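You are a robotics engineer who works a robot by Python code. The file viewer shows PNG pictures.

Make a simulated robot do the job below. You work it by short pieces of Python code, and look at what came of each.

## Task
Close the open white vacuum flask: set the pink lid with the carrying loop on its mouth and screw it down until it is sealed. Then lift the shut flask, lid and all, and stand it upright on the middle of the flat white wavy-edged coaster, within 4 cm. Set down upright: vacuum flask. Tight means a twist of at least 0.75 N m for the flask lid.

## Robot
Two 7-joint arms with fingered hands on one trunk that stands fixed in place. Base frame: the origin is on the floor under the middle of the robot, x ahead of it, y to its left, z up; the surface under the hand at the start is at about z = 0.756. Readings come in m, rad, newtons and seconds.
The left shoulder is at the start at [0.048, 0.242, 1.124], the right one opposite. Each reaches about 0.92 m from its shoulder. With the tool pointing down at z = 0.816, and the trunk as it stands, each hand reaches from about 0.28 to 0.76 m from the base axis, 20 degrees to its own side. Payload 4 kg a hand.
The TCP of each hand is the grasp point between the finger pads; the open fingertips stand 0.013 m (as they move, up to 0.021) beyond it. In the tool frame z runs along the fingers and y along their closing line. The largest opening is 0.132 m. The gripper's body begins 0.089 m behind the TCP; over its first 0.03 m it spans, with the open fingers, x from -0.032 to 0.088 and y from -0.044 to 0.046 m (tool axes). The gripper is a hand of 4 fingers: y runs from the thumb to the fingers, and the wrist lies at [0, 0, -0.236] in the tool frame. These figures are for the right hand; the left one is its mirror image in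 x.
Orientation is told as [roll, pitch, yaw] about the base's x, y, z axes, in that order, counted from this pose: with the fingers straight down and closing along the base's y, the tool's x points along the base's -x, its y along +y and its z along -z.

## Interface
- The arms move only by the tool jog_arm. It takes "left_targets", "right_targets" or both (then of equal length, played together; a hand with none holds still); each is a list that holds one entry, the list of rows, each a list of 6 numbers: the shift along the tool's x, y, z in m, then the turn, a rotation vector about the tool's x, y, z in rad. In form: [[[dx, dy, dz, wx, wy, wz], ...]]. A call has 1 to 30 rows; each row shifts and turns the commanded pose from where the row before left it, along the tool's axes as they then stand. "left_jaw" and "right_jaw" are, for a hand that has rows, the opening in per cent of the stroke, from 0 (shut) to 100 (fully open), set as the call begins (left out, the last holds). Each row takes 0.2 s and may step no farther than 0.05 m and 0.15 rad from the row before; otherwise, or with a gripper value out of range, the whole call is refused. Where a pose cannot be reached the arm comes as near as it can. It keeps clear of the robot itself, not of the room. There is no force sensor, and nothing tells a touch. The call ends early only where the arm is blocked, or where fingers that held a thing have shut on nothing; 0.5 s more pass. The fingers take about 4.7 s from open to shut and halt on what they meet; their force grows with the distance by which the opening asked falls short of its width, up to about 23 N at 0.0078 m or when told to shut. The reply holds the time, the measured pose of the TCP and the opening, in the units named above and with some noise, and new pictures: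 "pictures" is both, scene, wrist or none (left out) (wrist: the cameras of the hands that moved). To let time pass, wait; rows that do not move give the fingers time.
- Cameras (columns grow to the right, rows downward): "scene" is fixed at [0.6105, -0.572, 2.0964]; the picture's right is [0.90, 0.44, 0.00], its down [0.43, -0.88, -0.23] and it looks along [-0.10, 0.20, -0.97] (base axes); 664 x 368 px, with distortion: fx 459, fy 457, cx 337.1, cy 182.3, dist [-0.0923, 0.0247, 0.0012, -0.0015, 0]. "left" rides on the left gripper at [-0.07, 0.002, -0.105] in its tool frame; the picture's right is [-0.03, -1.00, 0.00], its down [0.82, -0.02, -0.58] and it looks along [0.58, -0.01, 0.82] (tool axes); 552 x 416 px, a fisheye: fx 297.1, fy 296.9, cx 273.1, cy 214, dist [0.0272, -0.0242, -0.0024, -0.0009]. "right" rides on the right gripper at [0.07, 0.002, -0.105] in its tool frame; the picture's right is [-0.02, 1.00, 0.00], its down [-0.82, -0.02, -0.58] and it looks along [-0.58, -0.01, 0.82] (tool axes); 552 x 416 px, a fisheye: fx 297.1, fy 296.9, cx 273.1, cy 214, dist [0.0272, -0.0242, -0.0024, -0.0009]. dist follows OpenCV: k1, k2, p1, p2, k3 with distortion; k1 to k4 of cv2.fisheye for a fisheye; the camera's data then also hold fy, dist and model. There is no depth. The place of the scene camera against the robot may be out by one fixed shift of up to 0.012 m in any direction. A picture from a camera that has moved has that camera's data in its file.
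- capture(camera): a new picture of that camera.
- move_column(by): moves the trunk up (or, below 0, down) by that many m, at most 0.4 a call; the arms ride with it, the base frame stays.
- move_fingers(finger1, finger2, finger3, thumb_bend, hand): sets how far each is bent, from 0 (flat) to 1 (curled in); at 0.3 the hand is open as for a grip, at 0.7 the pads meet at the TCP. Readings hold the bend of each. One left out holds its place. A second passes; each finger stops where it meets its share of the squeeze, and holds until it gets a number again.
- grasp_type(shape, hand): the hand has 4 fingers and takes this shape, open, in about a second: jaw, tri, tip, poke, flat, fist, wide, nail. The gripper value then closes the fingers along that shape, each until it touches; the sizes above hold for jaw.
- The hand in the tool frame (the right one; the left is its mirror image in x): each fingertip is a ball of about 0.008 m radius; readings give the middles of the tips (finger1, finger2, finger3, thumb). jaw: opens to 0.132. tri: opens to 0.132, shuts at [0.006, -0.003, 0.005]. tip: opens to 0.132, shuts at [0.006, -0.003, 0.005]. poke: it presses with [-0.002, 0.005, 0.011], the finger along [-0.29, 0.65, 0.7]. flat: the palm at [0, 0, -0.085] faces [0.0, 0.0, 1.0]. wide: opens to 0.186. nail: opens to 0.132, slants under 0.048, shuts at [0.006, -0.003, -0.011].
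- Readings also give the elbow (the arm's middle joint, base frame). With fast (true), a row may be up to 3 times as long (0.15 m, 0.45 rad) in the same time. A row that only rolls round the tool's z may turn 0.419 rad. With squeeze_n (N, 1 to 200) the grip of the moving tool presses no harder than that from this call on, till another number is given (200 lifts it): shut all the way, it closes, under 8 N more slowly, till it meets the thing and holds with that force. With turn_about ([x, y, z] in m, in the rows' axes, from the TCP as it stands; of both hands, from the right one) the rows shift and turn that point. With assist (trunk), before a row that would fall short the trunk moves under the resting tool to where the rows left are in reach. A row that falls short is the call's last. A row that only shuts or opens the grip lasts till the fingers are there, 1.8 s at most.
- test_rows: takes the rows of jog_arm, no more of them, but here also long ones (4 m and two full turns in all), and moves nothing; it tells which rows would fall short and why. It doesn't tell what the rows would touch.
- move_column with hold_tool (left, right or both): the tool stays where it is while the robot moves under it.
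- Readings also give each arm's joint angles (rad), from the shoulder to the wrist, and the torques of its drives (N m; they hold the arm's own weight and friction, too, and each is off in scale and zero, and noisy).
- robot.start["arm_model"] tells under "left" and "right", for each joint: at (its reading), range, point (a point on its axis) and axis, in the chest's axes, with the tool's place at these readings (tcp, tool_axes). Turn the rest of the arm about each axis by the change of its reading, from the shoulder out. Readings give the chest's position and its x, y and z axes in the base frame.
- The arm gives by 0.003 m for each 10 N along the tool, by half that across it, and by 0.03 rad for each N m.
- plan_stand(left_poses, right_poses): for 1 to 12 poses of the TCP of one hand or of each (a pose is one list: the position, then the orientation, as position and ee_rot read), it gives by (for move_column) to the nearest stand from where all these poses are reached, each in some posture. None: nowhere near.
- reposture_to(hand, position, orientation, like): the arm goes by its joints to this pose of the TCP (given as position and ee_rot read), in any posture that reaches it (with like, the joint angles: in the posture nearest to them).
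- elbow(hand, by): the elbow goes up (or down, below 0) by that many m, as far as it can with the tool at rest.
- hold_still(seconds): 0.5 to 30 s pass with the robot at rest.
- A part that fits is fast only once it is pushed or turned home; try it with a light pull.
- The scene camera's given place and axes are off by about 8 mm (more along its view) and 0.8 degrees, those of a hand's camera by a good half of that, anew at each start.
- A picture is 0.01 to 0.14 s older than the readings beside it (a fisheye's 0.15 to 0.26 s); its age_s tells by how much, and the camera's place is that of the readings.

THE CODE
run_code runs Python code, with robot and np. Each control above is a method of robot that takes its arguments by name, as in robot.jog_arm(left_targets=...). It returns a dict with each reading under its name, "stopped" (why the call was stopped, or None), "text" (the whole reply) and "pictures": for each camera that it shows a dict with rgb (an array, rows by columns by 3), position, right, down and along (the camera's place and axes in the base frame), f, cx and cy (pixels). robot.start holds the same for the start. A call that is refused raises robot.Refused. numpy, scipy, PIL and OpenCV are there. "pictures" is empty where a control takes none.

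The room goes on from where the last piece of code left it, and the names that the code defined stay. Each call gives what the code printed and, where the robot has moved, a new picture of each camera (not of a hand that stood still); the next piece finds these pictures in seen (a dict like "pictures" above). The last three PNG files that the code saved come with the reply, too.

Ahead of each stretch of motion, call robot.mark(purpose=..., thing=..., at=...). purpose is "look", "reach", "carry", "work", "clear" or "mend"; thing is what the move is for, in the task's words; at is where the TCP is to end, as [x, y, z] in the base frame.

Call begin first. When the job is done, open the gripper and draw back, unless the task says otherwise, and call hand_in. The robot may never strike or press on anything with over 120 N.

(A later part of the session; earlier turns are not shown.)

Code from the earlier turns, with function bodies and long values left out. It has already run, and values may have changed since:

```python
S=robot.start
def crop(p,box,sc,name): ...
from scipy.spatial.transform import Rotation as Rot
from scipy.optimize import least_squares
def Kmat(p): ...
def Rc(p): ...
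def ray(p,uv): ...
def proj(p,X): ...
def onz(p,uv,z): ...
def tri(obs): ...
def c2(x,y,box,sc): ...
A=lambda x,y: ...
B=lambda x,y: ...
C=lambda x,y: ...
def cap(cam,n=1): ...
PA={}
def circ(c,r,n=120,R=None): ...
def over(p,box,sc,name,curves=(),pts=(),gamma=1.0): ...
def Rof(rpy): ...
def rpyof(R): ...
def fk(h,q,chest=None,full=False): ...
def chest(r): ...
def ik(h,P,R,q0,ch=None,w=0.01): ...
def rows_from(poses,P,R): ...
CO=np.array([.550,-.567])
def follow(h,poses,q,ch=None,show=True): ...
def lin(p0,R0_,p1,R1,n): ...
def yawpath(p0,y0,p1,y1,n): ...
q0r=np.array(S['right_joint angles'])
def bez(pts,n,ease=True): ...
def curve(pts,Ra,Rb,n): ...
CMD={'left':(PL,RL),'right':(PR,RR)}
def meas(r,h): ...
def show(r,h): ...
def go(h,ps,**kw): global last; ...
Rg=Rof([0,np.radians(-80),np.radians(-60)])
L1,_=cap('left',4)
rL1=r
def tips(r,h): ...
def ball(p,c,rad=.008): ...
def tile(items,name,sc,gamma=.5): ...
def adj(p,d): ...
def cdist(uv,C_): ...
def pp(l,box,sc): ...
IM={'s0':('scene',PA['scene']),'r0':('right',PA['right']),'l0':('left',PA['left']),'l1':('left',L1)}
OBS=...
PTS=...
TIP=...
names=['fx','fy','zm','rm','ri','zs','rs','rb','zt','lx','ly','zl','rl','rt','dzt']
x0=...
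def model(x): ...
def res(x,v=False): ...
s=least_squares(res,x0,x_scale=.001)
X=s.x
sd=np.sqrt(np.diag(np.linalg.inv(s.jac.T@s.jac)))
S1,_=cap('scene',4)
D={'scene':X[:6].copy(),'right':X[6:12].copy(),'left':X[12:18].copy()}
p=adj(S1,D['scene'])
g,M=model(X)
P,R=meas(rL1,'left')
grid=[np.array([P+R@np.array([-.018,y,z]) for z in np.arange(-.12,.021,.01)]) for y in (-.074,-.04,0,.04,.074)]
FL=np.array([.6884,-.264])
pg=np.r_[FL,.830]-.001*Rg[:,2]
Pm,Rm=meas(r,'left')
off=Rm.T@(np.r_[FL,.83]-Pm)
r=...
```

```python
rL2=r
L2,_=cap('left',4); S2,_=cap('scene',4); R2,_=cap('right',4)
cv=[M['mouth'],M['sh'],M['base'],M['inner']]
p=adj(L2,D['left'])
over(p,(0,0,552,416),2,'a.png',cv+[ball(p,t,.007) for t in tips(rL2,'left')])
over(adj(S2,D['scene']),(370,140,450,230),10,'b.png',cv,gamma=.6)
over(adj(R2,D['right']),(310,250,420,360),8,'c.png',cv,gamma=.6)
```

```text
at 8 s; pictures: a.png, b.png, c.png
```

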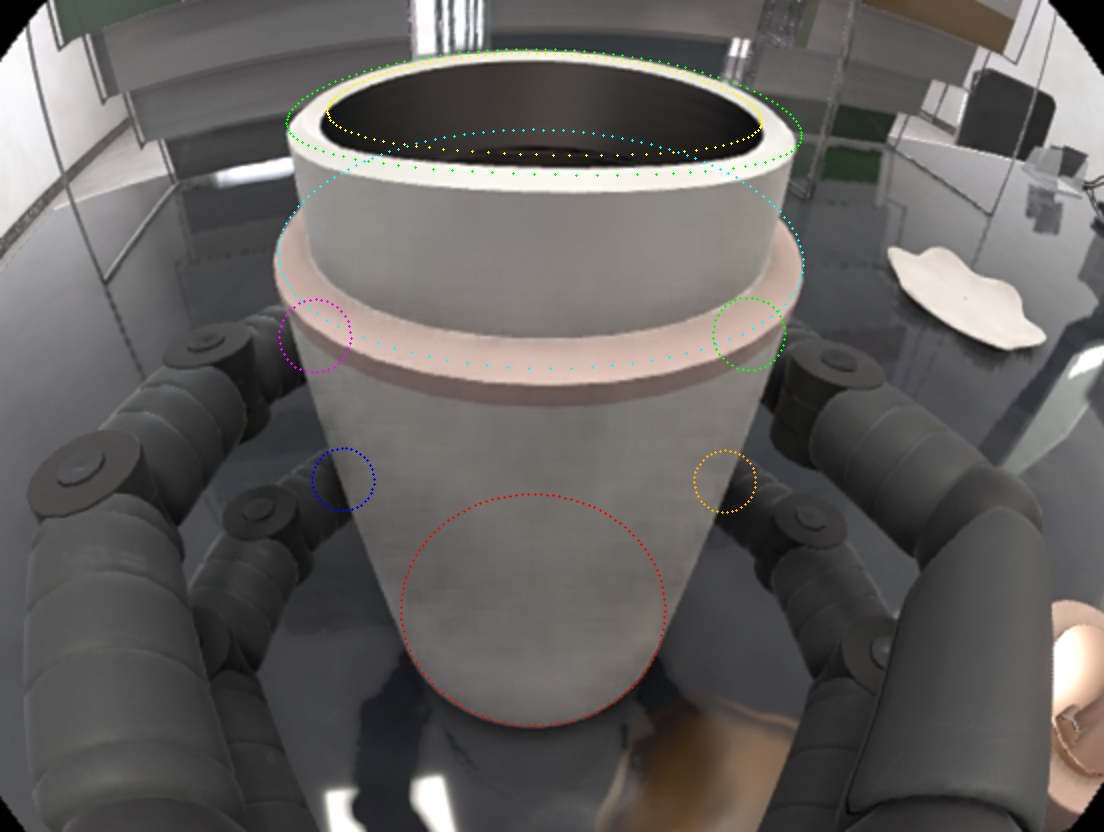

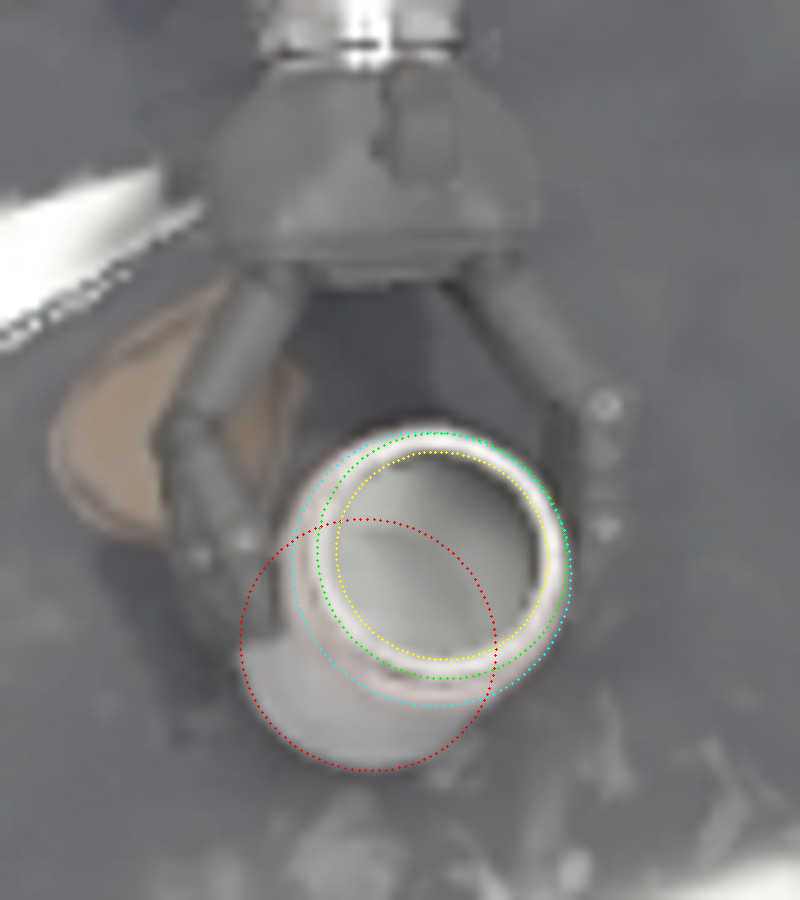

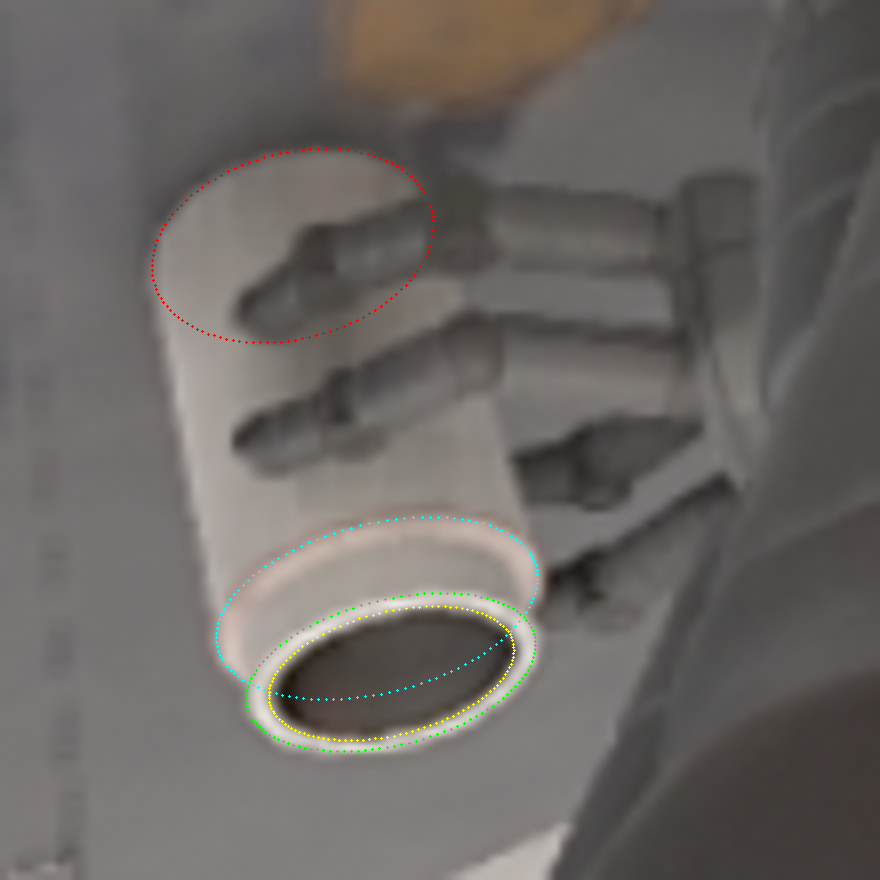

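```python
from scipy.ndimage import map_coordinates, gaussian_filter1d
def edges(p,Xc,w=2.5,pol=0,thr=0.0,ch=None,g=2.2):
    uv=proj(p,Xc); t=np.gradient(uv,axis=0); t/=np.linalg.norm(t,axis=1)[:,None]; n=np.c_[t[:,1],-t[:,0]]
    a=(np.asarray(p['rgb'],float)/255)**g; im=a.mean(2) if ch is None else ch(a)
    ss=np.arange(-w-1,w+1.01,.1); out=[]
    for u,nn,tt in zip(uv,n,t):
        v=np.mean([map_coordinates(im,[u[1]+ss*nn[1]+k*tt[1],u[0]+ss*nn[0]+k*tt[0]],order=1,mode='nearest') for k in (-1,0,1)],0)
        d=gaussian_filter1d(v,6,order=1)*10; d=np.abs(d) if pol==0 else d*pol
        i=d[10:-10].argmax()+10
        if 10<i<len(ss)-11 and d[i]>thr and 1<u[1]<im.shape[0]-2: out.append(u+ss[i]*nn)
    return np.array(out)
def snap(p,Xc,uv0,w=1.6,ch=None):
    # refine hand-picked points along the curve normal
    C_=proj(p,Xc); t=np.gradient(C_,axis=0); t/=np.linalg.norm(t,axis=1)[:,None]
    a=(np.asarray(p['rgb'],float)/255)**2.2; im=a.mean(2) if ch is None else ch(a)
    ss=np.arange(-w-1,w+1.01,.1); out=[]
    for u in uv0:
        tt=t[np.linalg.norm(C_-u,axis=1).argmin()]; nn=np.array([tt[1],-tt[0]])
        v=np.mean([map_coordinates(im,[u[1]+ss*nn[1]+k*tt[1],u[0]+ss*nn[0]+k*tt[0]],order=1,mode='nearest') for k in (-1,0,1)],0)
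        d=np.abs(gaussian_filter1d(v,6,order=1)); i=d[10:-10].argmax()+10
        out.append(u+ss[i]*nn if 10<i<len(ss)-11 else u)
    return np.array(out)
IM.update({'l2':('left',L2),'s2':('scene',S2),'r2':('right',R2)})
OBS2=OBS+[
('l2','mouth',pp([(288,135),(310,96),(370,69),(450,54),(540,50),(640,57),(720,77),(775,105),(797,145),(770,172),(700,186),(620,191),(540,192),(450,188),(370,178),(310,160)],(0,0),2)),
('l2','inner',pp([(320,128),(360,87),(450,64),(540,60),(640,68),(730,97),(763,135),(720,159),(630,167),(540,167),(450,164),(360,152)],(0,0),2)),
('l2','sh',pp([(274,262),(285,225),(295,312),(360,352),(450,377),(540,385),(630,380),(720,357),(785,315),(803,270),(792,235)],(0,0),2)),
('l2','base',pp([(415,665),(445,700),(490,722),(535,728),(580,721),(625,698),(652,665)],(0,0),2)),
('r2','mouth',pp([(250,700),(290,635),(360,600),(440,589),(510,605),(536,648),(500,704),(430,742),(345,755),(280,741)],(310,250),8)),
('r2','inner',pp([(272,697),(330,634),(440,608),(513,650),(460,708),(350,738)],(310,250),8)),
('r2','sh',pp([(218,640),(255,573),(335,528),(430,515),(505,533),(539,578)],(310,250),8)),
('r2','base',pp([(160,230),(215,175),(310,147),(380,157),(420,187)],(310,250),8)),
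('s2','mouth',pp([(310,550),(347,460),(437,424),(528,460),(565,550),(528,640),(437,676),(347,640)],(370,140),10)),
('s2','inner',pp([(437,455),(505,482),(534,550),(505,620),(437,652)],(370,140),10)),
('s0','inner',pp([(803,234),(862,260),(888,320),(864,384),(803,412)],(325,160),9)),
]
OB=[(k,n,snap(adj(IM[k][1],D[IM[k][0]]),M[n],uv) if n not in('lidbot',) else uv) for k,n,uv in OBS2]
def flaskM(g,pose):
    # pose: mouth centre x,y,z and tilt rx,ry
    R=Rot.from_rotvec([pose[3],pose[4],0]).as_matrix(); c=np.array(pose[:3]); a=R[:,2]
    return {'mouth':circ(c,g['rm'],R=R),'inner':circ(c,g['ri'],R=R),'sh':circ(c-a*(g['zm']-g['zs']),g['rs'],R=R),'base':circ(c-a*(g['zm']-g['zt']-g['dzt']),g['rb'],R=R)}
def res2(x,v=False):
    D={'scene':x[:6],'right':x[6:12],'left':x[12:18]}; g,M=model(x)
    M.update(flaskM(g,[g['fx'],g['fy'],g['zm'],0,0])); d=x[39:44]
    M2=dict(M); M2.update(flaskM(g,[g['fx']+d[0],g['fy']+d[1],g['zm']+d[2],d[3],d[4]]))
    I={k:adj(p,D[c]) for k,(c,p) in IM.items()}; o=[]
    for j,k in enumerate(JIT): I[k]=adj(I[k],x[44+6*j:50+6*j])
    for k,n,uv in OB:
        e=cdist(uv,proj(I[k],(M2 if int(k[1])>=2 else M)[n])); o.append(e/(.4 if n not in('base','lidbot') else .8))
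        if v: print(k,n,e.round(1))
    for k,i,uv in PTS:
        e=proj(I[k],[x[33+2*i],x[34+2*i],g['zt']])[0]-uv; o.append(e/.8)
        if v: print(k,i,e.round(1))
    for k,c,uv in TIP:
        q=adj(IM[k][1],D[IM[k][0]]); e=cdist(uv,proj(q,ball(q,c,g['rt']))); o.append(e/2.)
        if v: print(k,'tip',e.round(1))
    o+=[x[:6]/[.01,.01,.016,.012,.012,.012],x[6:12]/[.004,.004,.007,.007,.007,.007],x[12:18]/[.004,.004,.007,.007,.007,.007],[(g['zt']-.756)/.002,(g['rt']-.008)/.001,g['dzt']/.003],d/[.004,.004,.001,.03,.03],x[44:]/np.tile([.0005]*3+[.0015]*3,len(JIT))]
    return np.concatenate(o)
JIT=['l0','l1','l2']
s=least_squares(res2,np.r_[X,np.zeros(5+6*len(JIT))],x_scale=.001); res2(s.x,True); X2=s.x
sd=np.sqrt(np.diag(np.linalg.inv(s.jac.T@s.jac)))
print(X2[:18].reshape(3,6)); print({k:(float(round(v,4)),float(round(e,4))) for k,v,e in zip(names,X2[18:],sd[18:])}); print(X2[39:44],sd[39:44]); print(X2[44:].reshape(-1,6))
```

```text
l1 mouth [ 0.6  0.2 -0.3 -0.3 -0.6 -0.5 -0.3  0.2  1.  -0.6 -0.7 -0.4 -0.5 -0.5 -0.3 -0.2]
l1 inner [-0.4  0.6  1.2  0.8 -0.6  0.7  1.2  0.8]
l1 sh [-0.8 -0.   0.1  0.4  0.1  0.2  0.1 -0.1  0.1 -0.6 -0.7]
l1 base [ 0.3  0.1 -0.2  0.   0.2  0.6  1.2]
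r0 mouth [-0.  -0.3 -0.6 -0.1  0.2 -0.  -0.3 -0.4 -0.4 -0.2]
r0 inner [-0.3  0.3  0.3 -0.1  0.1  0. ]
r0 sh [ 0.1  0.3  0.2 -1.6  0.4  0.2]
r0 base [ 0.3 -0.2 -0.1 -0.1  0.1]
r0 lidtop [-0.1  0.1 -0.   0.1 -0.1  0.   0.5 -0.3  0.1]
r0 lidbot [ 0.3  0.1 -0.2 -0.5]
l0 mouth [ 0.2  0.   0.1  0.1  0.2  0.3 -0.   0.3]
l0 inner [-0.5 -0.3 -0.1 -0.3 -0.   0.1]
l0 base [0.3 0.3 0.3 0.3]
l0 lidtop [ 0.  -0.1  0.1  0.2 -0.2  0.2 -0.3  0.2 -0.1]
l0 lidbot [ 0.1 -0.3 -0.1 -0.2]
s0 lidtop [ 0.1 -0.2  0.4 -0.6 -0.  -0.1  0.1 -0.1]
s0 mouth [ 1.5 -0.9  0.2 -0.   0.   0.  -0.1 -0. ]
l2 mouth [ 1.6 -1.6 -0.8 -0.8 -0.6 -0.9 -2.7 -2.1  1.9  0.1 -0.6 -0.8 -0.3 -0.4 -0.3  0.3]
l2 inner [-1.1  1.3  1.5  1.5  1.5  1.5 -1.1 -0.8  1.   1.4  1.1 -0.8]
l2 sh [-0.3  0.2  0.   0.1  0.1 -0.1 -0.1 -0.2 -0.1  0.5  0.7]
l2 base [ 0.3 -0.1 -0.1 -0.2  0.1 -1.5 -0.4]
r2 mouth [ 0.1 -0.5 -0.4 -0.3  0.2  0.  -0.2 -0.2 -0.2 -0.1]
r2 inner [-0.2  0.2  0.3 -0.2  0.1  0.2]
r2 sh [ 0.3  0.3  0.1  0.2  0.2 -0. ]
r2 base [ 0.2 -0.4 -0.3 -0.3  0.1]
s2 mouth [-0.4 -1.  -0.3  0.  -0.  -0.9 -0.  -0.2]
s2 inner [ 0.2  0.2  0.4 -0.   0.1]
s0 inner [ 0.2  0.2  0.1  0.1 -0.1]
l1 0 [ 0.1 -0.3]
l0 0 [-0.9  0.3]
r0 0 [-0.4  0.3]
s0 0 [ 0.2 -0.2]
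l1 1 [ 0.1 -0.1]
l0 1 [-0.4 -0.3]
s0 1 [-0.2  0.1]
l1 2 [ 0.1 -0.3]
l0 2 [-0.7  0. ]
l1 tip [ 0.7 -0.1 -0.4]
l1 tip [-2.6 -0.4  2. ]
l1 tip [-4.1 -2.5  1. ]
l1 tip [ 0.6  0.3 -0.2]
r0 tip [ 0.5 -0.3  0.5]
r0 tip [ 0.  -0.1  0.6]
r0 tip [-0.8  0.8  2.1]
r0 tip [ 0.6 -0.2 -0.1]
[[ 0.0038 -0.0016 -0.0124 -0.0029 -0.0047 -0.0127]
 [ 0.0019  0.0028 -0.0042  0.008   0.0041 -0.0017]
 [-0.0002 -0.0056  0.0116 -0.0004  0.0057  0.0056]]
{'fx': (0.6885, 0.0006), 'fy': (-0.2633, 0.0007), 'zm': (0.8944, 0.0006), 'rm': (0.0339, 0.0001), 'ri': (0.0292, 0.0001), 'zs': (0.8766, 0.0006), 'rs': (0.0388, 0.0001), 'rb': (0.0393, 0.0003), 'zt': (0.757, 0.001), 'lx': (0.5074, 0.0006), 'ly': (-0.2959, 0.0008), 'zl': (0.7788, 0.0009), 'rl': (0.0382, 0.0002), 'rt': (0.0068, 0.0004), 'dzt': (0.0046, 0.0011)}
[-0.0011  0.0002  0.0004 -0.0086 -0.0038] [0.0004 0.0003 0.0004 0.0025 0.0024]
[[ 0.0003  0.0004 -0.0004  0.0001  0.0007  0.0014]
 [-0.0003  0.0006  0.0005 -0.0012 -0.0001 -0.0011]
 [ 0.0003 -0.0002 -0.0001 -0.      0.      0.0001]]
at 8 s; pictures: none, as the robot has not moved
```

```python
D={'scene':X2[:6].copy(),'right':X2[6:12].copy(),'left':X2[12:18].copy()}; G,_=model(X2)
LID=np.array([.5074,-.296]); MO=np.array([.6874,-.2631,.8948]); Y0=4.80
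q=np.array([1.7,.98,-1.58,1.83,-1.56,1.56,-2.39]); pa=np.r_[LID,.89]
for k in range(3): q,e=ik('right',pa,Rof([0,0,Y0]),q)
print(q,e)
for t in np.linspace(0,1,9):
    P,R=fk('right',q0r+(q-q0r)*t); print(round(t,2),P,R[:,2])
robot.mark(purpose='reach',thing='pink lid',at=[*LID.tolist(),.775])
r=robot.reposture_to(hand='right',position=pa.tolist(),orientation=[0,0,float(Y0-2*np.pi)],like=q.tolist())
CMD['right']=(pa,Rof([0,0,Y0])); print(r['text'])
```

```text
[ 1.6964  0.9879 -1.5867  1.8385 -1.5624  1.5666 -2.3788] 2.1363442673890095e-10
0.0 [ 0.287  -0.4129  1.0721] [-0.0011  0.0003 -0.9999]
0.12 [ 0.3019 -0.4339  1.0472] [ 0.0457  0.1094 -0.9929]
0.25 [ 0.3224 -0.4414  1.0148] [ 0.0674  0.2017 -0.9771]
0.38 [ 0.3487 -0.4344  0.9802] [ 0.0641  0.2698 -0.9608]
0.5 [ 0.3794 -0.4145  0.9479] [ 0.0407  0.3052 -0.9514]
0.62 [ 0.4119 -0.3855  0.9213] [ 0.0075  0.2999 -0.9539]
0.75 [ 0.4443 -0.3525  0.9021] [-0.0212  0.2476 -0.9686]
0.88 [ 0.4758 -0.3211  0.8913] [-0.0286  0.1463 -0.9888]
1.0 [ 0.5074 -0.296   0.89  ] [-0.      0.     -0.9999]
t: 15.5
left_position: [0.6869, -0.2626, 0.8317]
left_ee_rot: [-0.001, -1.389, -1.043]
left_gripper_width: 0.0673
left_shape: jaw
left_bend: [0.48, 0.48, 0.5, 0.5]
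left_fingertips: [[-0.0176, 0.0435, 0.0048], [0.0181, 0.0439, 0.0049], [0.0175, -0.0419, 0.0047], [-0.019, -0.0397, 0.0051]]
left_joint angles: [1.279, -0.11, -1.669, 0.789, -2.416, -0.155, -1.005]
left_joint torques: [12.67, -3.36, 6.35, 1.75, 0.43, -1.23, -0.12]
left_elbow: [0.3672, 0.1735, 0.9854]
right_position: [0.5081, -0.2964, 0.8908]
right_ee_rot: [-0.003, -0.001, -1.487]
right_gripper_width: 0.1318
right_shape: jaw
right_bend: [0.3, 0.3, 0.3, 0.3]
right_fingertips: [[0.0183, 0.0745, 0.0058], [-0.0182, 0.0739, 0.0043], [-0.0181, -0.0747, 0.0048], [0.0181, -0.0743, 0.0049]]
right_joint angles: [1.663, 0.988, -1.536, 1.838, -1.574, 1.595, -2.375]
right_joint torques: [11.92, 0.17, 8.6, -0.21, 0.17, 0.08, -0.01]
right_elbow: [0.2726, -0.5213, 1.1185]
trunk travel left (down, up): [-0.352, 0.404]
chest position: [0.0287, -0.0008, 1.1245]
chest axes: [[0.9939, 0.0, -0.11], [0.0, 1.0, 0.0], [0.11, 0.0, 0.9939]]
at 16 s; pictures: scene, right
```

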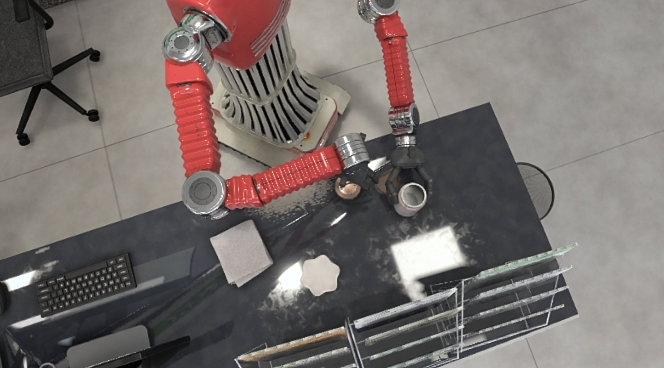

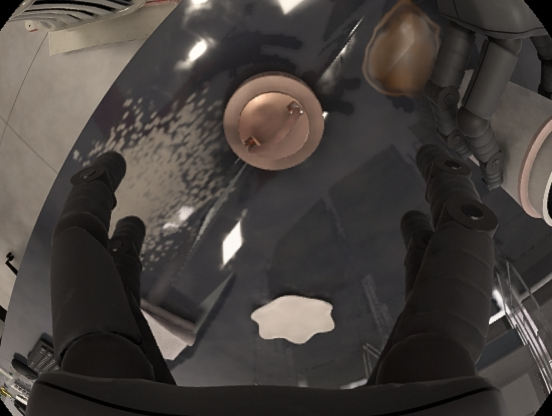

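```python
rR3=r
R3,_=cap('right',4); p=adj(R3,D['right'])
M2=flaskM(G,[*MO,*X2[42:44]])
cv=[circ([*LID,G['zl']],G['rl']),circ([*LID,G['zt']],G['rl']),M2['mouth'],M2['sh'],M2['base']]
over(p,(205,55,345,185),7,'a.png',cv,gamma=.7)
over(p,(340,0,552,250),4,'b.png',cv,pts=[[X2[33+2*i],X2[34+2*i],G['zt']] for i in range(3)],gamma=.6)
over(p,(235,280,350,355),8,'c.png',pts=[[*CO,.76]])
```

```text
at 16 s; pictures: a.png, b.png, c.png
```

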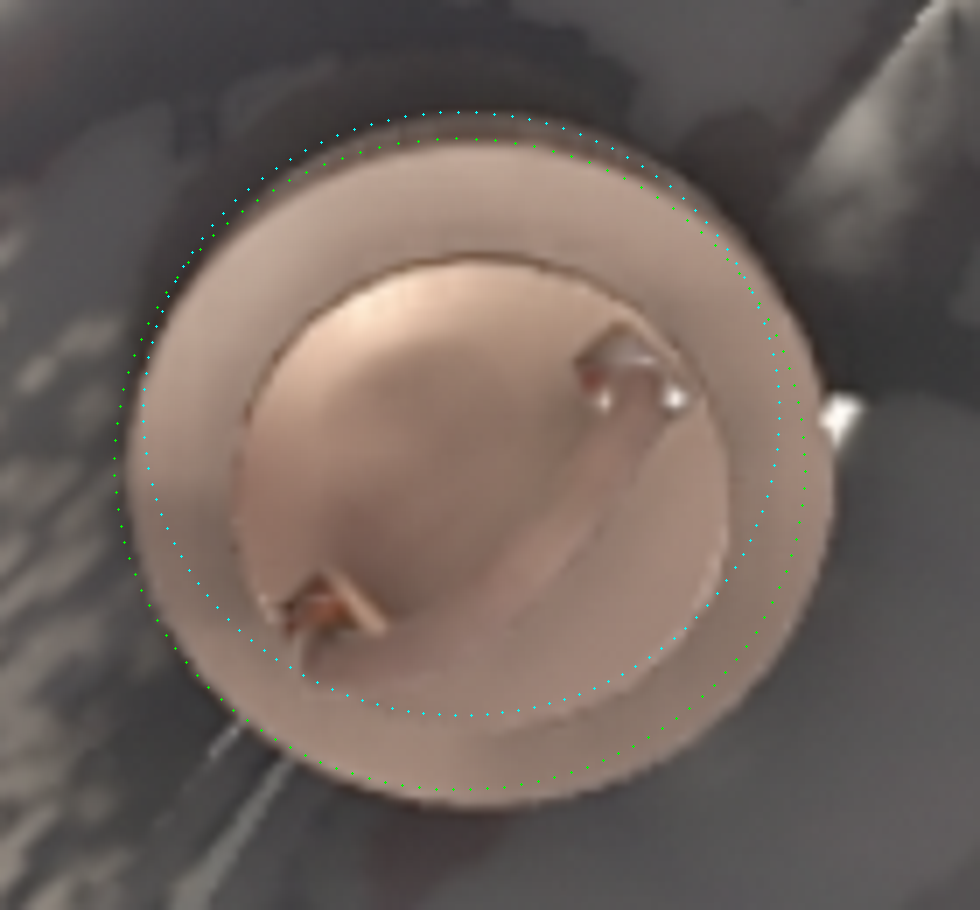

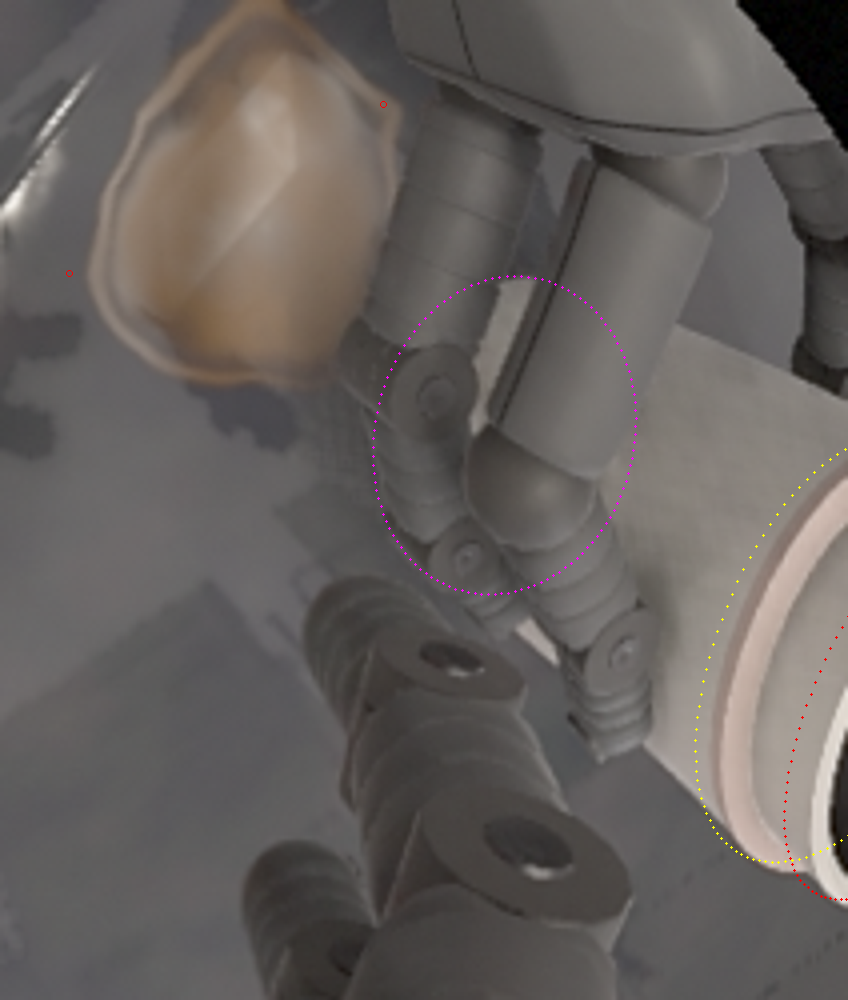

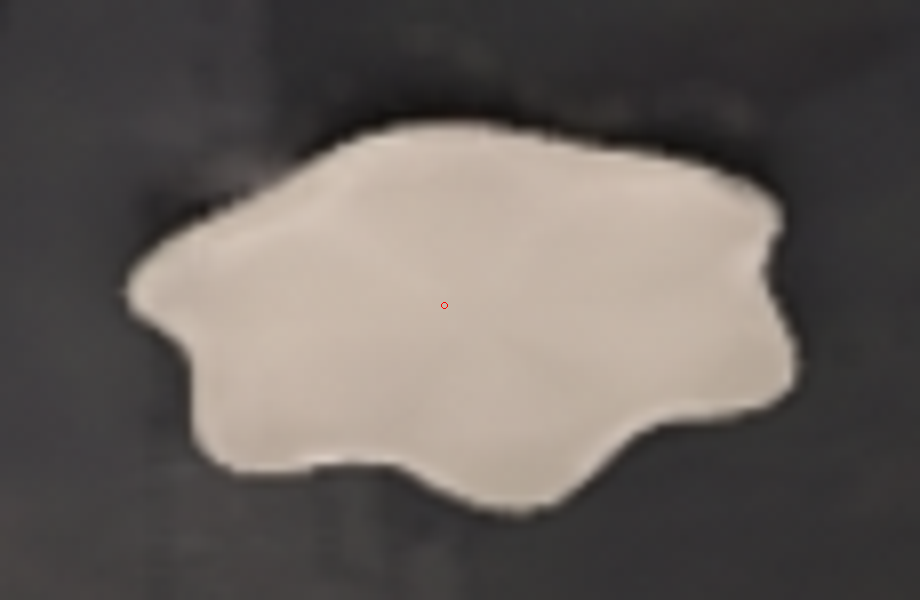

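```python
IM['r3']=('right',R3)
OB+=[('r3','lidtop',pp([(128,470),(160,325),(240,225),(350,165),(480,144),(610,172),(720,245),(805,360),(834,490),(800,630),(715,735),(600,793),(480,810),(350,781),(240,715),(160,610)],(205,55),7)),
 ('r3','lidbot',pp([(400,122),(480,115),(560,124)],(205,55),7)),
 ('r3','sh',pp([(840,478),(780,550),(735,660),(722,750),(740,835),(790,871)],(340,0),4)),
 ('r3','mouth',pp([(843,695),(817,770),(812,830),(828,885)],(340,0),4))]
PTS+=[('r3',1,c2(402,108,(340,0),4)),('r3',2,c2(88,280,(340,0),4))]
JIT=['l0','l1','l2','r3']
s=least_squares(res2,np.r_[X2,np.zeros(6)],x_scale=.001,loss='soft_l1'); res2(s.x,True); X3=s.x
sd=np.sqrt(np.diag(np.linalg.inv(s.jac.T@s.jac)))
print(X3[:18].reshape(3,6)); print({k:(float(round(v,4)),float(round(e,4))) for k,v,e in zip(names,X3[18:],sd[18:])}); print(X3[39:44],sd[39:44]); print(X3[44:].reshape(-1,6))
```

```text
l1 mouth [ 0.6  0.3 -0.2 -0.3 -0.6 -0.5 -0.4  0.1  1.1 -0.4 -0.6 -0.3 -0.4 -0.5 -0.3 -0.2]
l1 inner [-0.3  0.7  1.2  0.8 -0.3  0.9  1.3  0.8]
l1 sh [-0.8  0.   0.1  0.3  0.1  0.2  0.1 -0.   0.1 -0.6 -0.8]
l1 base [ 0.4  0.2 -0.2  0.   0.2  0.4  0.9]
r0 mouth [ 0.1 -0.4 -0.7 -0.3  0.  -0.  -0.2 -0.3 -0.3 -0.1]
r0 inner [-0.2  0.2  0.2 -0.1  0.2  0.1]
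r0 sh [ 0.1  0.2  0.1 -1.8  0.2  0.2]
r0 base [ 0.2 -0.2 -0.1 -0.1  0.2]
r0 lidtop [ 0.1  0.2 -0.   0.  -0.1  0.2  0.8  0.   0.4]
r0 lidbot [ 0.6  0.4  0.  -0.3]
l0 mouth [ 0.1 -0.1  0.1  0.1  0.2  0.2 -0.1  0.2]
l0 inner [-0.6 -0.3 -0.1 -0.2 -0.   0.1]
l0 base [0.3 0.3 0.2 0.3]
l0 lidtop [-0.1 -0.2  0.1  0.2 -0.1  0.3 -0.1  0.4  0. ]
l0 lidbot [ 0.4 -0.   0.1 -0. ]
s0 lidtop [ 0.2 -0.1  0.4 -0.6 -0.  -0.1  0.1 -0. ]
s0 mouth [ 1.6 -0.9  0.1 -0.2 -0.2 -0.1 -0.1  0.1]
l2 mouth [ 1.8 -1.5 -0.8 -0.8 -0.6 -0.9 -2.8 -2.2  2.1  0.4 -0.3 -0.6 -0.1 -0.3 -0.1  0.4]
l2 inner [-0.6  1.5  1.6  1.6  1.4  1.5 -0.5 -0.3  1.5  1.7  1.5 -0.4]
l2 sh [-0.2  0.4  0.   0.1  0.1 -0.1 -0.  -0.1 -0.1  0.3  0.5]
l2 base [ 0.4 -0.1 -0.1 -0.3 -0.  -1.7 -0.7]
r2 mouth [-0.1 -0.6 -0.5 -0.4  0.2  0.1 -0.1 -0.3 -0.2 -0.2]
r2 inner [-0.3  0.1  0.3 -0.1  0.2  0.2]
r2 sh [ 0.2  0.2 -0.   0.1  0.2  0.1]
r2 base [ 0.1 -0.4 -0.3 -0.2  0.3]
s2 mouth [-0.5 -1.1 -0.3  0.  -0.  -1.  -0.1 -0.3]
s2 inner [ 0.2  0.2  0.4 -0.   0.1]
s0 inner [ 0.1  0.1 -0.  -0.  -0. ]
r3 lidtop [ 0.  -0.8 -0.9 -0.3 -0.   0.6  1.3  0.7 -0.2 -0.9 -1.2 -0.6 -0.3  0.4  0.4  0.3]
r3 lidbot [-0.5 -0.1 -0.2]
r3 sh [-0.  -1.  -0.6 -0.   0.3 -0.5]
r3 mouth [ 0.6 -0.1  0.3  0.9]
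l1 0 [ 0.2 -0.2]
l0 0 [-1.1 -0. ]
r0 0 [-0.3  0.4]
s0 0 [ 0.3 -0.1]
l1 1 [ 0.3 -0.3]
l0 1 [-0.4 -0.5]
s0 1 [-0.3  0.3]
l1 2 [-0.  -1.2]
l0 2 [-0.7 -0.2]
r3 1 [ 0.1 -0.3]
r3 2 [-0.4 -0.5]
l1 tip [ 0.1 -0.2 -0.9]
l1 tip [-2.5 -0.3  1.1]
l1 tip [-4.6 -2.5  0.2]
l1 tip [-0.   0.3 -0.3]
r0 tip [-0.7  0.4  1.5]
r0 tip [-0.2  0.8  1. ]
r0 tip [-0.9  1.4  2.4]
r0 tip [-0.5  0.2  0.8]
[[ 0.0045 -0.0017 -0.0144 -0.0036 -0.0052 -0.0142]
 [ 0.002   0.0018 -0.0021  0.0042  0.0031 -0.0025]
 [-0.0009 -0.0062  0.0125 -0.0003  0.0099  0.0072]]
{'fx': (0.6889, 0.0007), 'fy': (-0.264, 0.0008), 'zm': (0.8945, 0.0007), 'rm': (0.0338, 0.0002), 'ri': (0.0293, 0.0001), 'zs': (0.8768, 0.0008), 'rs': (0.0386, 0.0002), 'rb': (0.0391, 0.0004), 'zt': (0.7572, 0.001), 'lx': (0.5079, 0.0007), 'ly': (-0.297, 0.0007), 'zl': (0.7798, 0.0009), 'rl': (0.0383, 0.0001), 'rt': (0.0074, 0.0004), 'dzt': (0.0049, 0.0012)}
[-0.0007  0.0007 -0.0001 -0.0096 -0.0033] [0.0005 0.0003 0.0004 0.0032 0.0031]
[[ 0.0003  0.0004 -0.0005  0.      0.001   0.0016]
 [-0.0002  0.0002  0.0005 -0.0012 -0.0005 -0.001 ]
 [ 0.0001  0.0001 -0.0001  0.0003  0.     -0.    ]
 [-0.0004 -0.0002  0.0012  0.0039 -0.0061  0.0005]]
at 16 s; pictures: none, as the robot has not moved
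```

```python
D={'scene':X3[:6].copy(),'right':X3[6:12].copy(),'left':X3[12:18].copy()}; G,_=model(X3)
MO=np.array([G['fx'],G['fy'],G['zm']])+X3[39:42]; print('MO',MO)
RY=Rof([0,0,Y0]); pl=np.array([.5084,-.2968,.7742])
robot.mark(purpose='reach',thing='pink lid',at=pl.tolist())
r=go('right',curve([CMD['right'][0],pl],RY,RY,7),right_jaw=70,pictures='wrist')
print(r['right_fingertips']); print(tips(r,'right'))
rR4=r; R4=r['pictures']['right']; p=adj(R4,D['right'])
LID=np.array([G['lx'],G['ly']])
over(p,(120,70,430,320),3,'a.png',[circ([*LID,G['zl']],G['rl']),circ([*LID,G['zt']],G['rl'])]+[ball(p,t,.0074) for t in tips(r,'right')],gamma=.7)
```

```text
MO [ 0.6882 -0.2633  0.8944]
t 17.4 stopped None right pos [0.507, -0.2976, 0.7736] rot [-0.003, -0.003, -1.487] w 0.0887
  q [1.485, 0.963, -1.63, 1.787, -1.728, 1.384, -2.384] tau [11.67, 1.5, 8.52, 1.32, 0.1, 0.0, -0.01]
  cmd [ 0.5084 -0.2968  0.7742] [ 0.      0.     -1.4832]
[[0.0178, 0.0528, 0.0051], [-0.0177, 0.0524, 0.0057], [-0.0182, -0.0535, 0.0054], [0.0174, -0.0541, 0.0063]]
[array([ 0.5581, -0.2755,  0.7683]), array([ 0.5607, -0.3109,  0.7678]), array([ 0.4552, -0.3202,  0.7684]), array([ 0.4516, -0.2848,  0.7674])]
at 17 s; pictures: scene, right, a.png
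```

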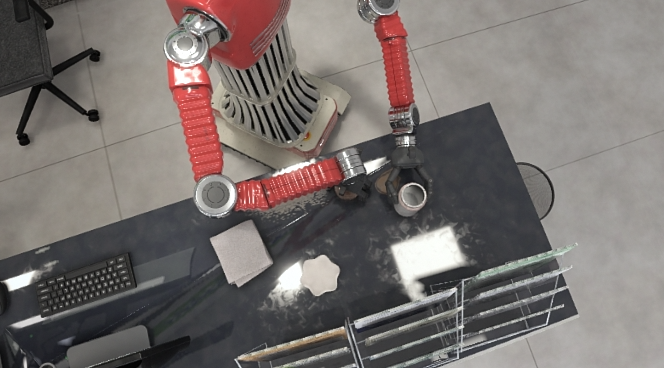

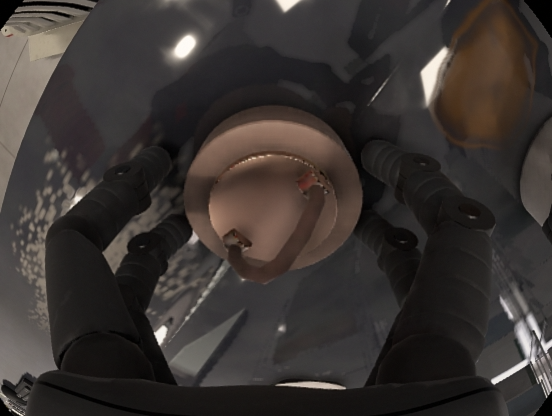

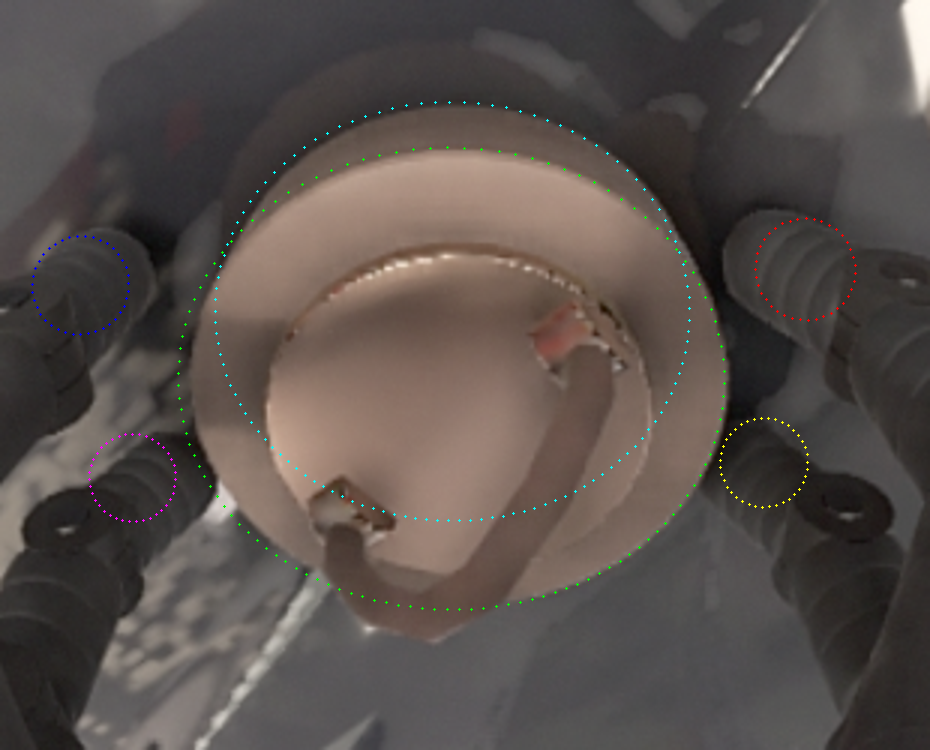

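```python
pl=np.array([.5096,-.2966,.7748])
r=go('right',[(pl,RY)]*6,right_jaw=0)
print(r['right_fingertips'],r['right_bend']); print(tips(r,'right'))
rR5=r; R5,_=cap('right',3); p=adj(R5,D['right'])
over(p,(120,70,430,320),3,'a.png',[circ([*LID,G['zl']],G['rl']),circ([*LID,G['zt']],G['rl'])]+[ball(p,t,.0074) for t in tips(r,'right')],gamma=.6)
L5,_=cap('left',2); over(adj(L5,D['left']),(470,240,552,400),6,'b.png',[circ([*LID,G['zl']],G['rl']),circ([*LID,G['zt']],G['rl'])],gamma=.6)
```

```text
t 19.1 stopped None right pos [0.5096, -0.2979, 0.7742] rot [-0.003, -0.001, -1.487] w 0.0626
  q [1.487, 0.96, -1.628, 1.78, -1.726, 1.384, -2.388] tau [11.76, 1.31, 8.35, 0.79, 0.05, -0.01, -0.03]
  cmd [ 0.5096 -0.2966  0.7748] [ 0.      0.     -1.4832]
[[0.0174, 0.0379, 0.0059], [-0.0177, 0.0373, 0.0049], [-0.0178, -0.0406, 0.0049], [0.0184, -0.0399, 0.0052]] [0.52, 0.52, 0.51, 0.51]
[array([ 0.5459, -0.2774,  0.7682]), array([ 0.5482, -0.3124,  0.7692]), array([ 0.4706, -0.319 ,  0.7694]), array([ 0.4683, -0.2829,  0.7691])]
at 19 s; pictures: scene, right, a.png, b.png
```

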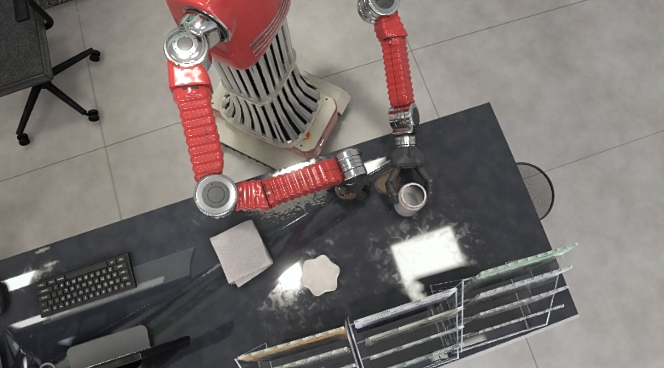

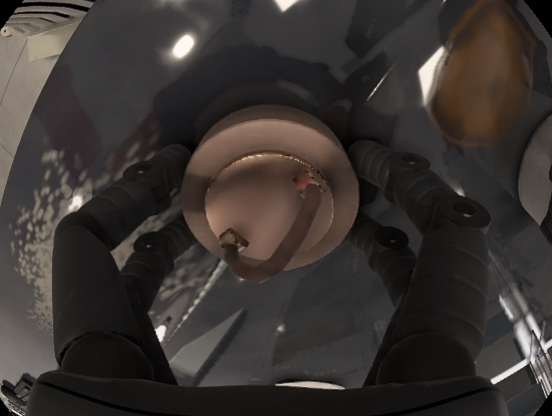

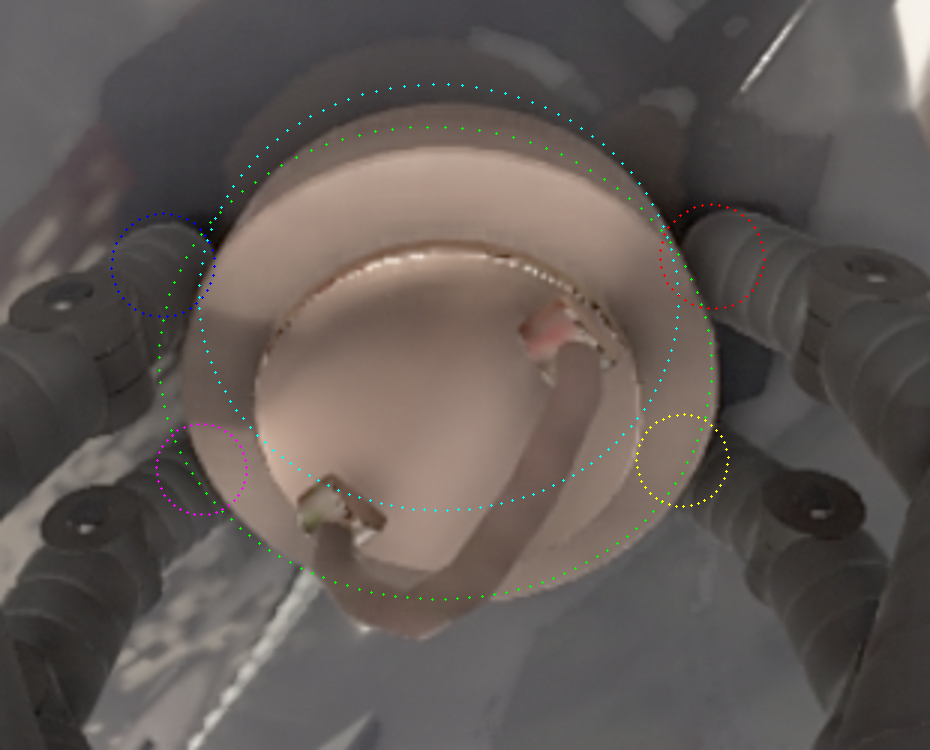

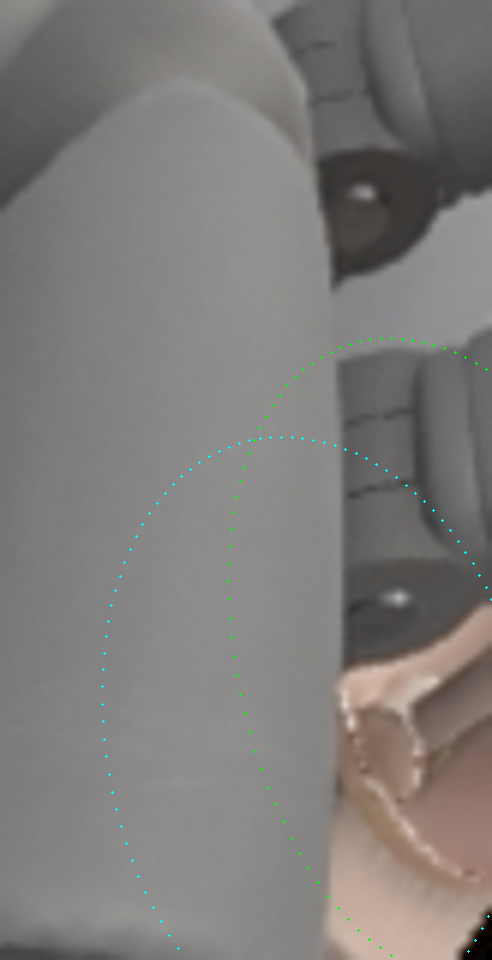

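```python
for nm,p,rr,h in [('r0',PA['right'],S,'right'),('r2',R2,rL2,'right'),('r3',R3,rR3,'right'),('r4',R4,rR4,'right'),('r5',R5,rR5,'right'),('l0',PA['left'],S,'left'),('l1',L1,rL1,'left'),('l2',L2,rL2,'left'),('l5',L5,rR5,'left')]:
    P,R=meas(rr,h); print(nm,R.T@(p['position']-P),R.T@p['right'],R.T@p['along'])
def ortho(M_):
    u,_,v=np.linalg.svd(M_); return u@v
MT={}
MT['right']=(np.array([.07,.002,-.105]),ortho(np.mean([Rc(p)@meas(rr,'right')[1] for p,rr in [(PA['right'],S),(R2,rL2),(R3,rR3),(R4,rR4),(R5,rR5)]],0)))
MT['left']=(np.array([-.07,.002,-.105]),ortho(np.mean([Rc(p)@meas(rr,'left')[1] for p,rr in [(PA['left'],S),(L1,rL1),(L2,rL2),(L5,rR5)]],0)))
def mount(p,rr,h):
    P,R=meas(rr,h); q=dict(p); q['position']=P+R@MT[h][0]; q['right'],q['down'],q['along']=MT[h][1]@R.T; return q
IM.update({'r0':('right',mount(PA['right'],S,'right')),'r2':('right',mount(R2,rL2,'right')),'r3':('right',mount(R3,rR3,'right')),'r4':('right',mount(R4,rR4,'right')),
 'l0':('left',mount(PA['left'],S,'left')),'l1':('left',mount(L1,rL1,'left')),'l2':('left',mount(L2,rL2,'left'))})
OB+=[('r4','lidtop',pp([(192,385),(205,305),(250,222),(330,170),(400,153),(460,150),(530,158),(610,192),(680,250),(718,315),(729,385),(712,465),(665,535),(590,587),(520,604),(260,535),(210,465)],(120,70),3)),
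 ('r4','lidbot',pp([(330,135),(400,111),(460,106),(530,115),(600,148)],(120,70),3))]
JIT=['l0','l1','l2','r3','r4']
s=least_squares(res2,np.r_[X3[:44],np.zeros(30)],x_scale=.001,loss='soft_l1'); res2(s.x,True); X4=s.x
sd=np.sqrt(np.diag(np.linalg.inv(s.jac.T@s.jac)))
print(X4[:18].reshape(3,6)); print({k:(float(round(v,4)),float(round(e,4))) for k,v,e in zip(names,X4[18:],sd[18:])}); print(X4[39:44],sd[39:44]); print(X4[44:].reshape(-1,6))
```

```text
r0 [ 0.0694  0.0006 -0.1062] [-0.0264  0.9997 -0.0002] [-0.5779 -0.0152  0.8159]
r2 [ 0.0692  0.0005 -0.1062] [-0.0264  0.9997 -0.0002] [-0.5773 -0.0151  0.8163]
r3 [ 0.0702  0.0008 -0.1048] [-0.0253  0.9997 -0.0009] [-0.5787 -0.0138  0.8154]
r4 [ 0.0697  0.0015 -0.1057] [-0.0262  0.9996 -0.0009] [-0.5761 -0.0143  0.8173]
r5 [ 0.0678  0.0014 -0.1048] [-0.0256  0.9997  0.0007] [-0.5781 -0.0154  0.8157]
l0 [-0.0677  0.0031 -0.1051] [-0.0282 -0.9997  0.0025] [ 0.5782 -0.0143  0.8158]
l1 [-0.0678  0.0013 -0.1065] [-0.026  -0.9997  0.002 ] [ 0.5782 -0.0133  0.8158]
l2 [-0.0685  0.0006 -0.1072] [-0.0257 -0.9997 -0.0006] [ 0.5759 -0.0152  0.8174]
l5 [-0.0685  0.0009 -0.1072] [-0.0257 -0.9997 -0.0014] [ 0.5757 -0.016   0.8175]
l1 mouth [ 0.5  0.3 -0.2 -0.3 -0.6 -0.5 -0.4  0.1  1.1 -0.4 -0.5 -0.3 -0.4 -0.5 -0.3 -0.2]
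l1 inner [-0.3  0.7  1.2  0.8 -0.2  0.9  1.3  0.8]
l1 sh [-0.9  0.   0.   0.3  0.1  0.2  0.1 -0.   0.2 -0.6 -0.9]
l1 base [ 0.5  0.2 -0.2 -0.   0.1  0.4  0.9]
r0 mouth [ 0.1 -0.4 -0.8 -0.4 -0.1 -0.  -0.1 -0.2 -0.2 -0. ]
r0 inner [-0.1  0.2  0.1 -0.1  0.3  0.2]
r0 sh [ 0.2  0.2  0.  -1.9  0.1  0.2]
r0 base [ 0.1 -0.3 -0.1 -0.   0.4]
r0 lidtop [0.  0.2 0.  0.1 0.  0.4 1.  0.  0.3]
r0 lidbot [ 0.4  0.3  0.  -0.2]
l0 mouth [ 0.2  0.   0.1  0.   0.2  0.1 -0.1  0.2]
l0 inner [-0.4 -0.2 -0.1 -0.3 -0.1  0.1]
l0 base [0.2 0.2 0.2 0.3]
l0 lidtop [-0.  -0.1  0.1  0.2 -0.   0.5  0.   0.4  0. ]
l0 lidbot [ 0.2 -0.2  0.  -0.1]
s0 lidtop [ 0.2 -0.1  0.4 -0.6  0.  -0.1  0.1 -0. ]
s0 mouth [ 1.7 -0.9  0.1 -0.3 -0.2 -0.1 -0.1  0.1]
l2 mouth [ 1.7 -1.5 -0.7 -0.7 -0.5 -0.8 -2.7 -2.1  2.   0.3 -0.3 -0.5 -0.  -0.2 -0.1  0.3]
l2 inner [-0.6  1.5  1.7  1.7  1.6  1.6 -0.5 -0.3  1.5  1.8  1.5 -0.4]
l2 sh [-0.2  0.4  0.   0.1  0.1 -0.  -0.  -0.1 -0.1  0.4  0.6]
l2 base [ 0.4 -0.1 -0.1 -0.3 -0.  -1.7 -0.6]
r2 mouth [ 0.  -0.5 -0.5 -0.5  0.1  0.1 -0.1 -0.3 -0.3 -0.3]
r2 inner [-0.2  0.1  0.3 -0.1  0.2  0.1]
r2 sh [0.2 0.3 0.  0.1 0.1 0.1]
r2 base [-0.1 -0.4 -0.2 -0.   0.6]
s2 mouth [-0.6 -1.2 -0.4  0.1  0.1 -0.9 -0.1 -0.3]
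s2 inner [0.1 0.3 0.5 0.1 0.1]
s0 inner [ 0.1  0.  -0.1 -0.1 -0. ]
r3 lidtop [ 0.  -0.8 -0.9 -0.3 -0.   0.6  1.2  0.7 -0.2 -0.8 -1.1 -0.6 -0.3  0.4  0.4  0.2]
r3 lidbot [-0.6 -0.2 -0.2]
r3 sh [ 0.  -1.  -0.6 -0.   0.1 -0.7]
r3 mouth [ 0.6 -0.1  0.3  0.8]
r4 lidtop [ 1.5  1.  -2.5 -2.2 -0.8 -0.1 -0.2  0.6  0.5  0.2  0.4 -0.2 -1.2 -1.8 -0.3 -0.   0.8]
r4 lidbot [-1.1 -0.1  0.4  0.2  0.6]
l1 0 [ 0.1 -0.2]
l0 0 [-0.8  0.2]
r0 0 [0.  0.4]
s0 0 [ 0.2 -0.2]
l1 1 [ 0.1 -0.3]
l0 1 [-0.2 -0.4]
s0 1 [-0.3  0.2]
l1 2 [-0.1 -0.9]
l0 2 [-0.5 -0.1]
r3 1 [-0.1 -0.3]
r3 2 [-0.4 -0.4]
l1 tip [-0.1  0.2 -0.4]
l1 tip [-2.4  0.2  1.4]
l1 tip [-3.6 -2.3 -0.8]
l1 tip [ 0.7  0.8 -0.5]
r0 tip [-1.   0.1  0.9]
r0 tip [-0.1  0.7  0.6]
r0 tip [-1.   1.3  2.2]
r0 tip [-0.5  0.3  0.7]
[[ 0.0051 -0.0006 -0.0159 -0.0037 -0.0057 -0.0133]
 [ 0.0015  0.0026 -0.0024  0.0031 -0.0016 -0.0029]
 [ 0.0002 -0.004   0.0131 -0.0017  0.0065  0.0036]]
{'fx': (0.6894, 0.0006), 'fy': (-0.2653, 0.0007), 'zm': (0.8938, 0.0008), 'rm': (0.0338, 0.0001), 'ri': (0.0293, 0.0001), 'zs': (0.876, 0.0008), 'rs': (0.0387, 0.0002), 'rb': (0.0392, 0.0004), 'zt': (0.7568, 0.0009), 'lx': (0.5082, 0.0005), 'ly': (-0.298, 0.0005), 'zl': (0.779, 0.0007), 'rl': (0.0384, 0.0001), 'rt': (0.0077, 0.0004), 'dzt': (0.0045, 0.0011)}
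[-0.0002  0.001  -0.0002 -0.0085 -0.0018] [0.0005 0.0003 0.0004 0.0031 0.0031]
[[ 0.0001  0.0001 -0.0004  0.      0.0012  0.0004]
 [-0.0001  0.0003  0.0011 -0.0015 -0.0005 -0.0004]
 [ 0.0004 -0.0001 -0.0002  0.0006  0.0002  0.0001]
 [-0.0003 -0.0005  0.0023  0.0041 -0.0025  0.    ]
 [ 0.      0.      0.0001  0.0011 -0.0007 -0.0005]]
at 19 s; pictures: none, as the robot has not moved
```

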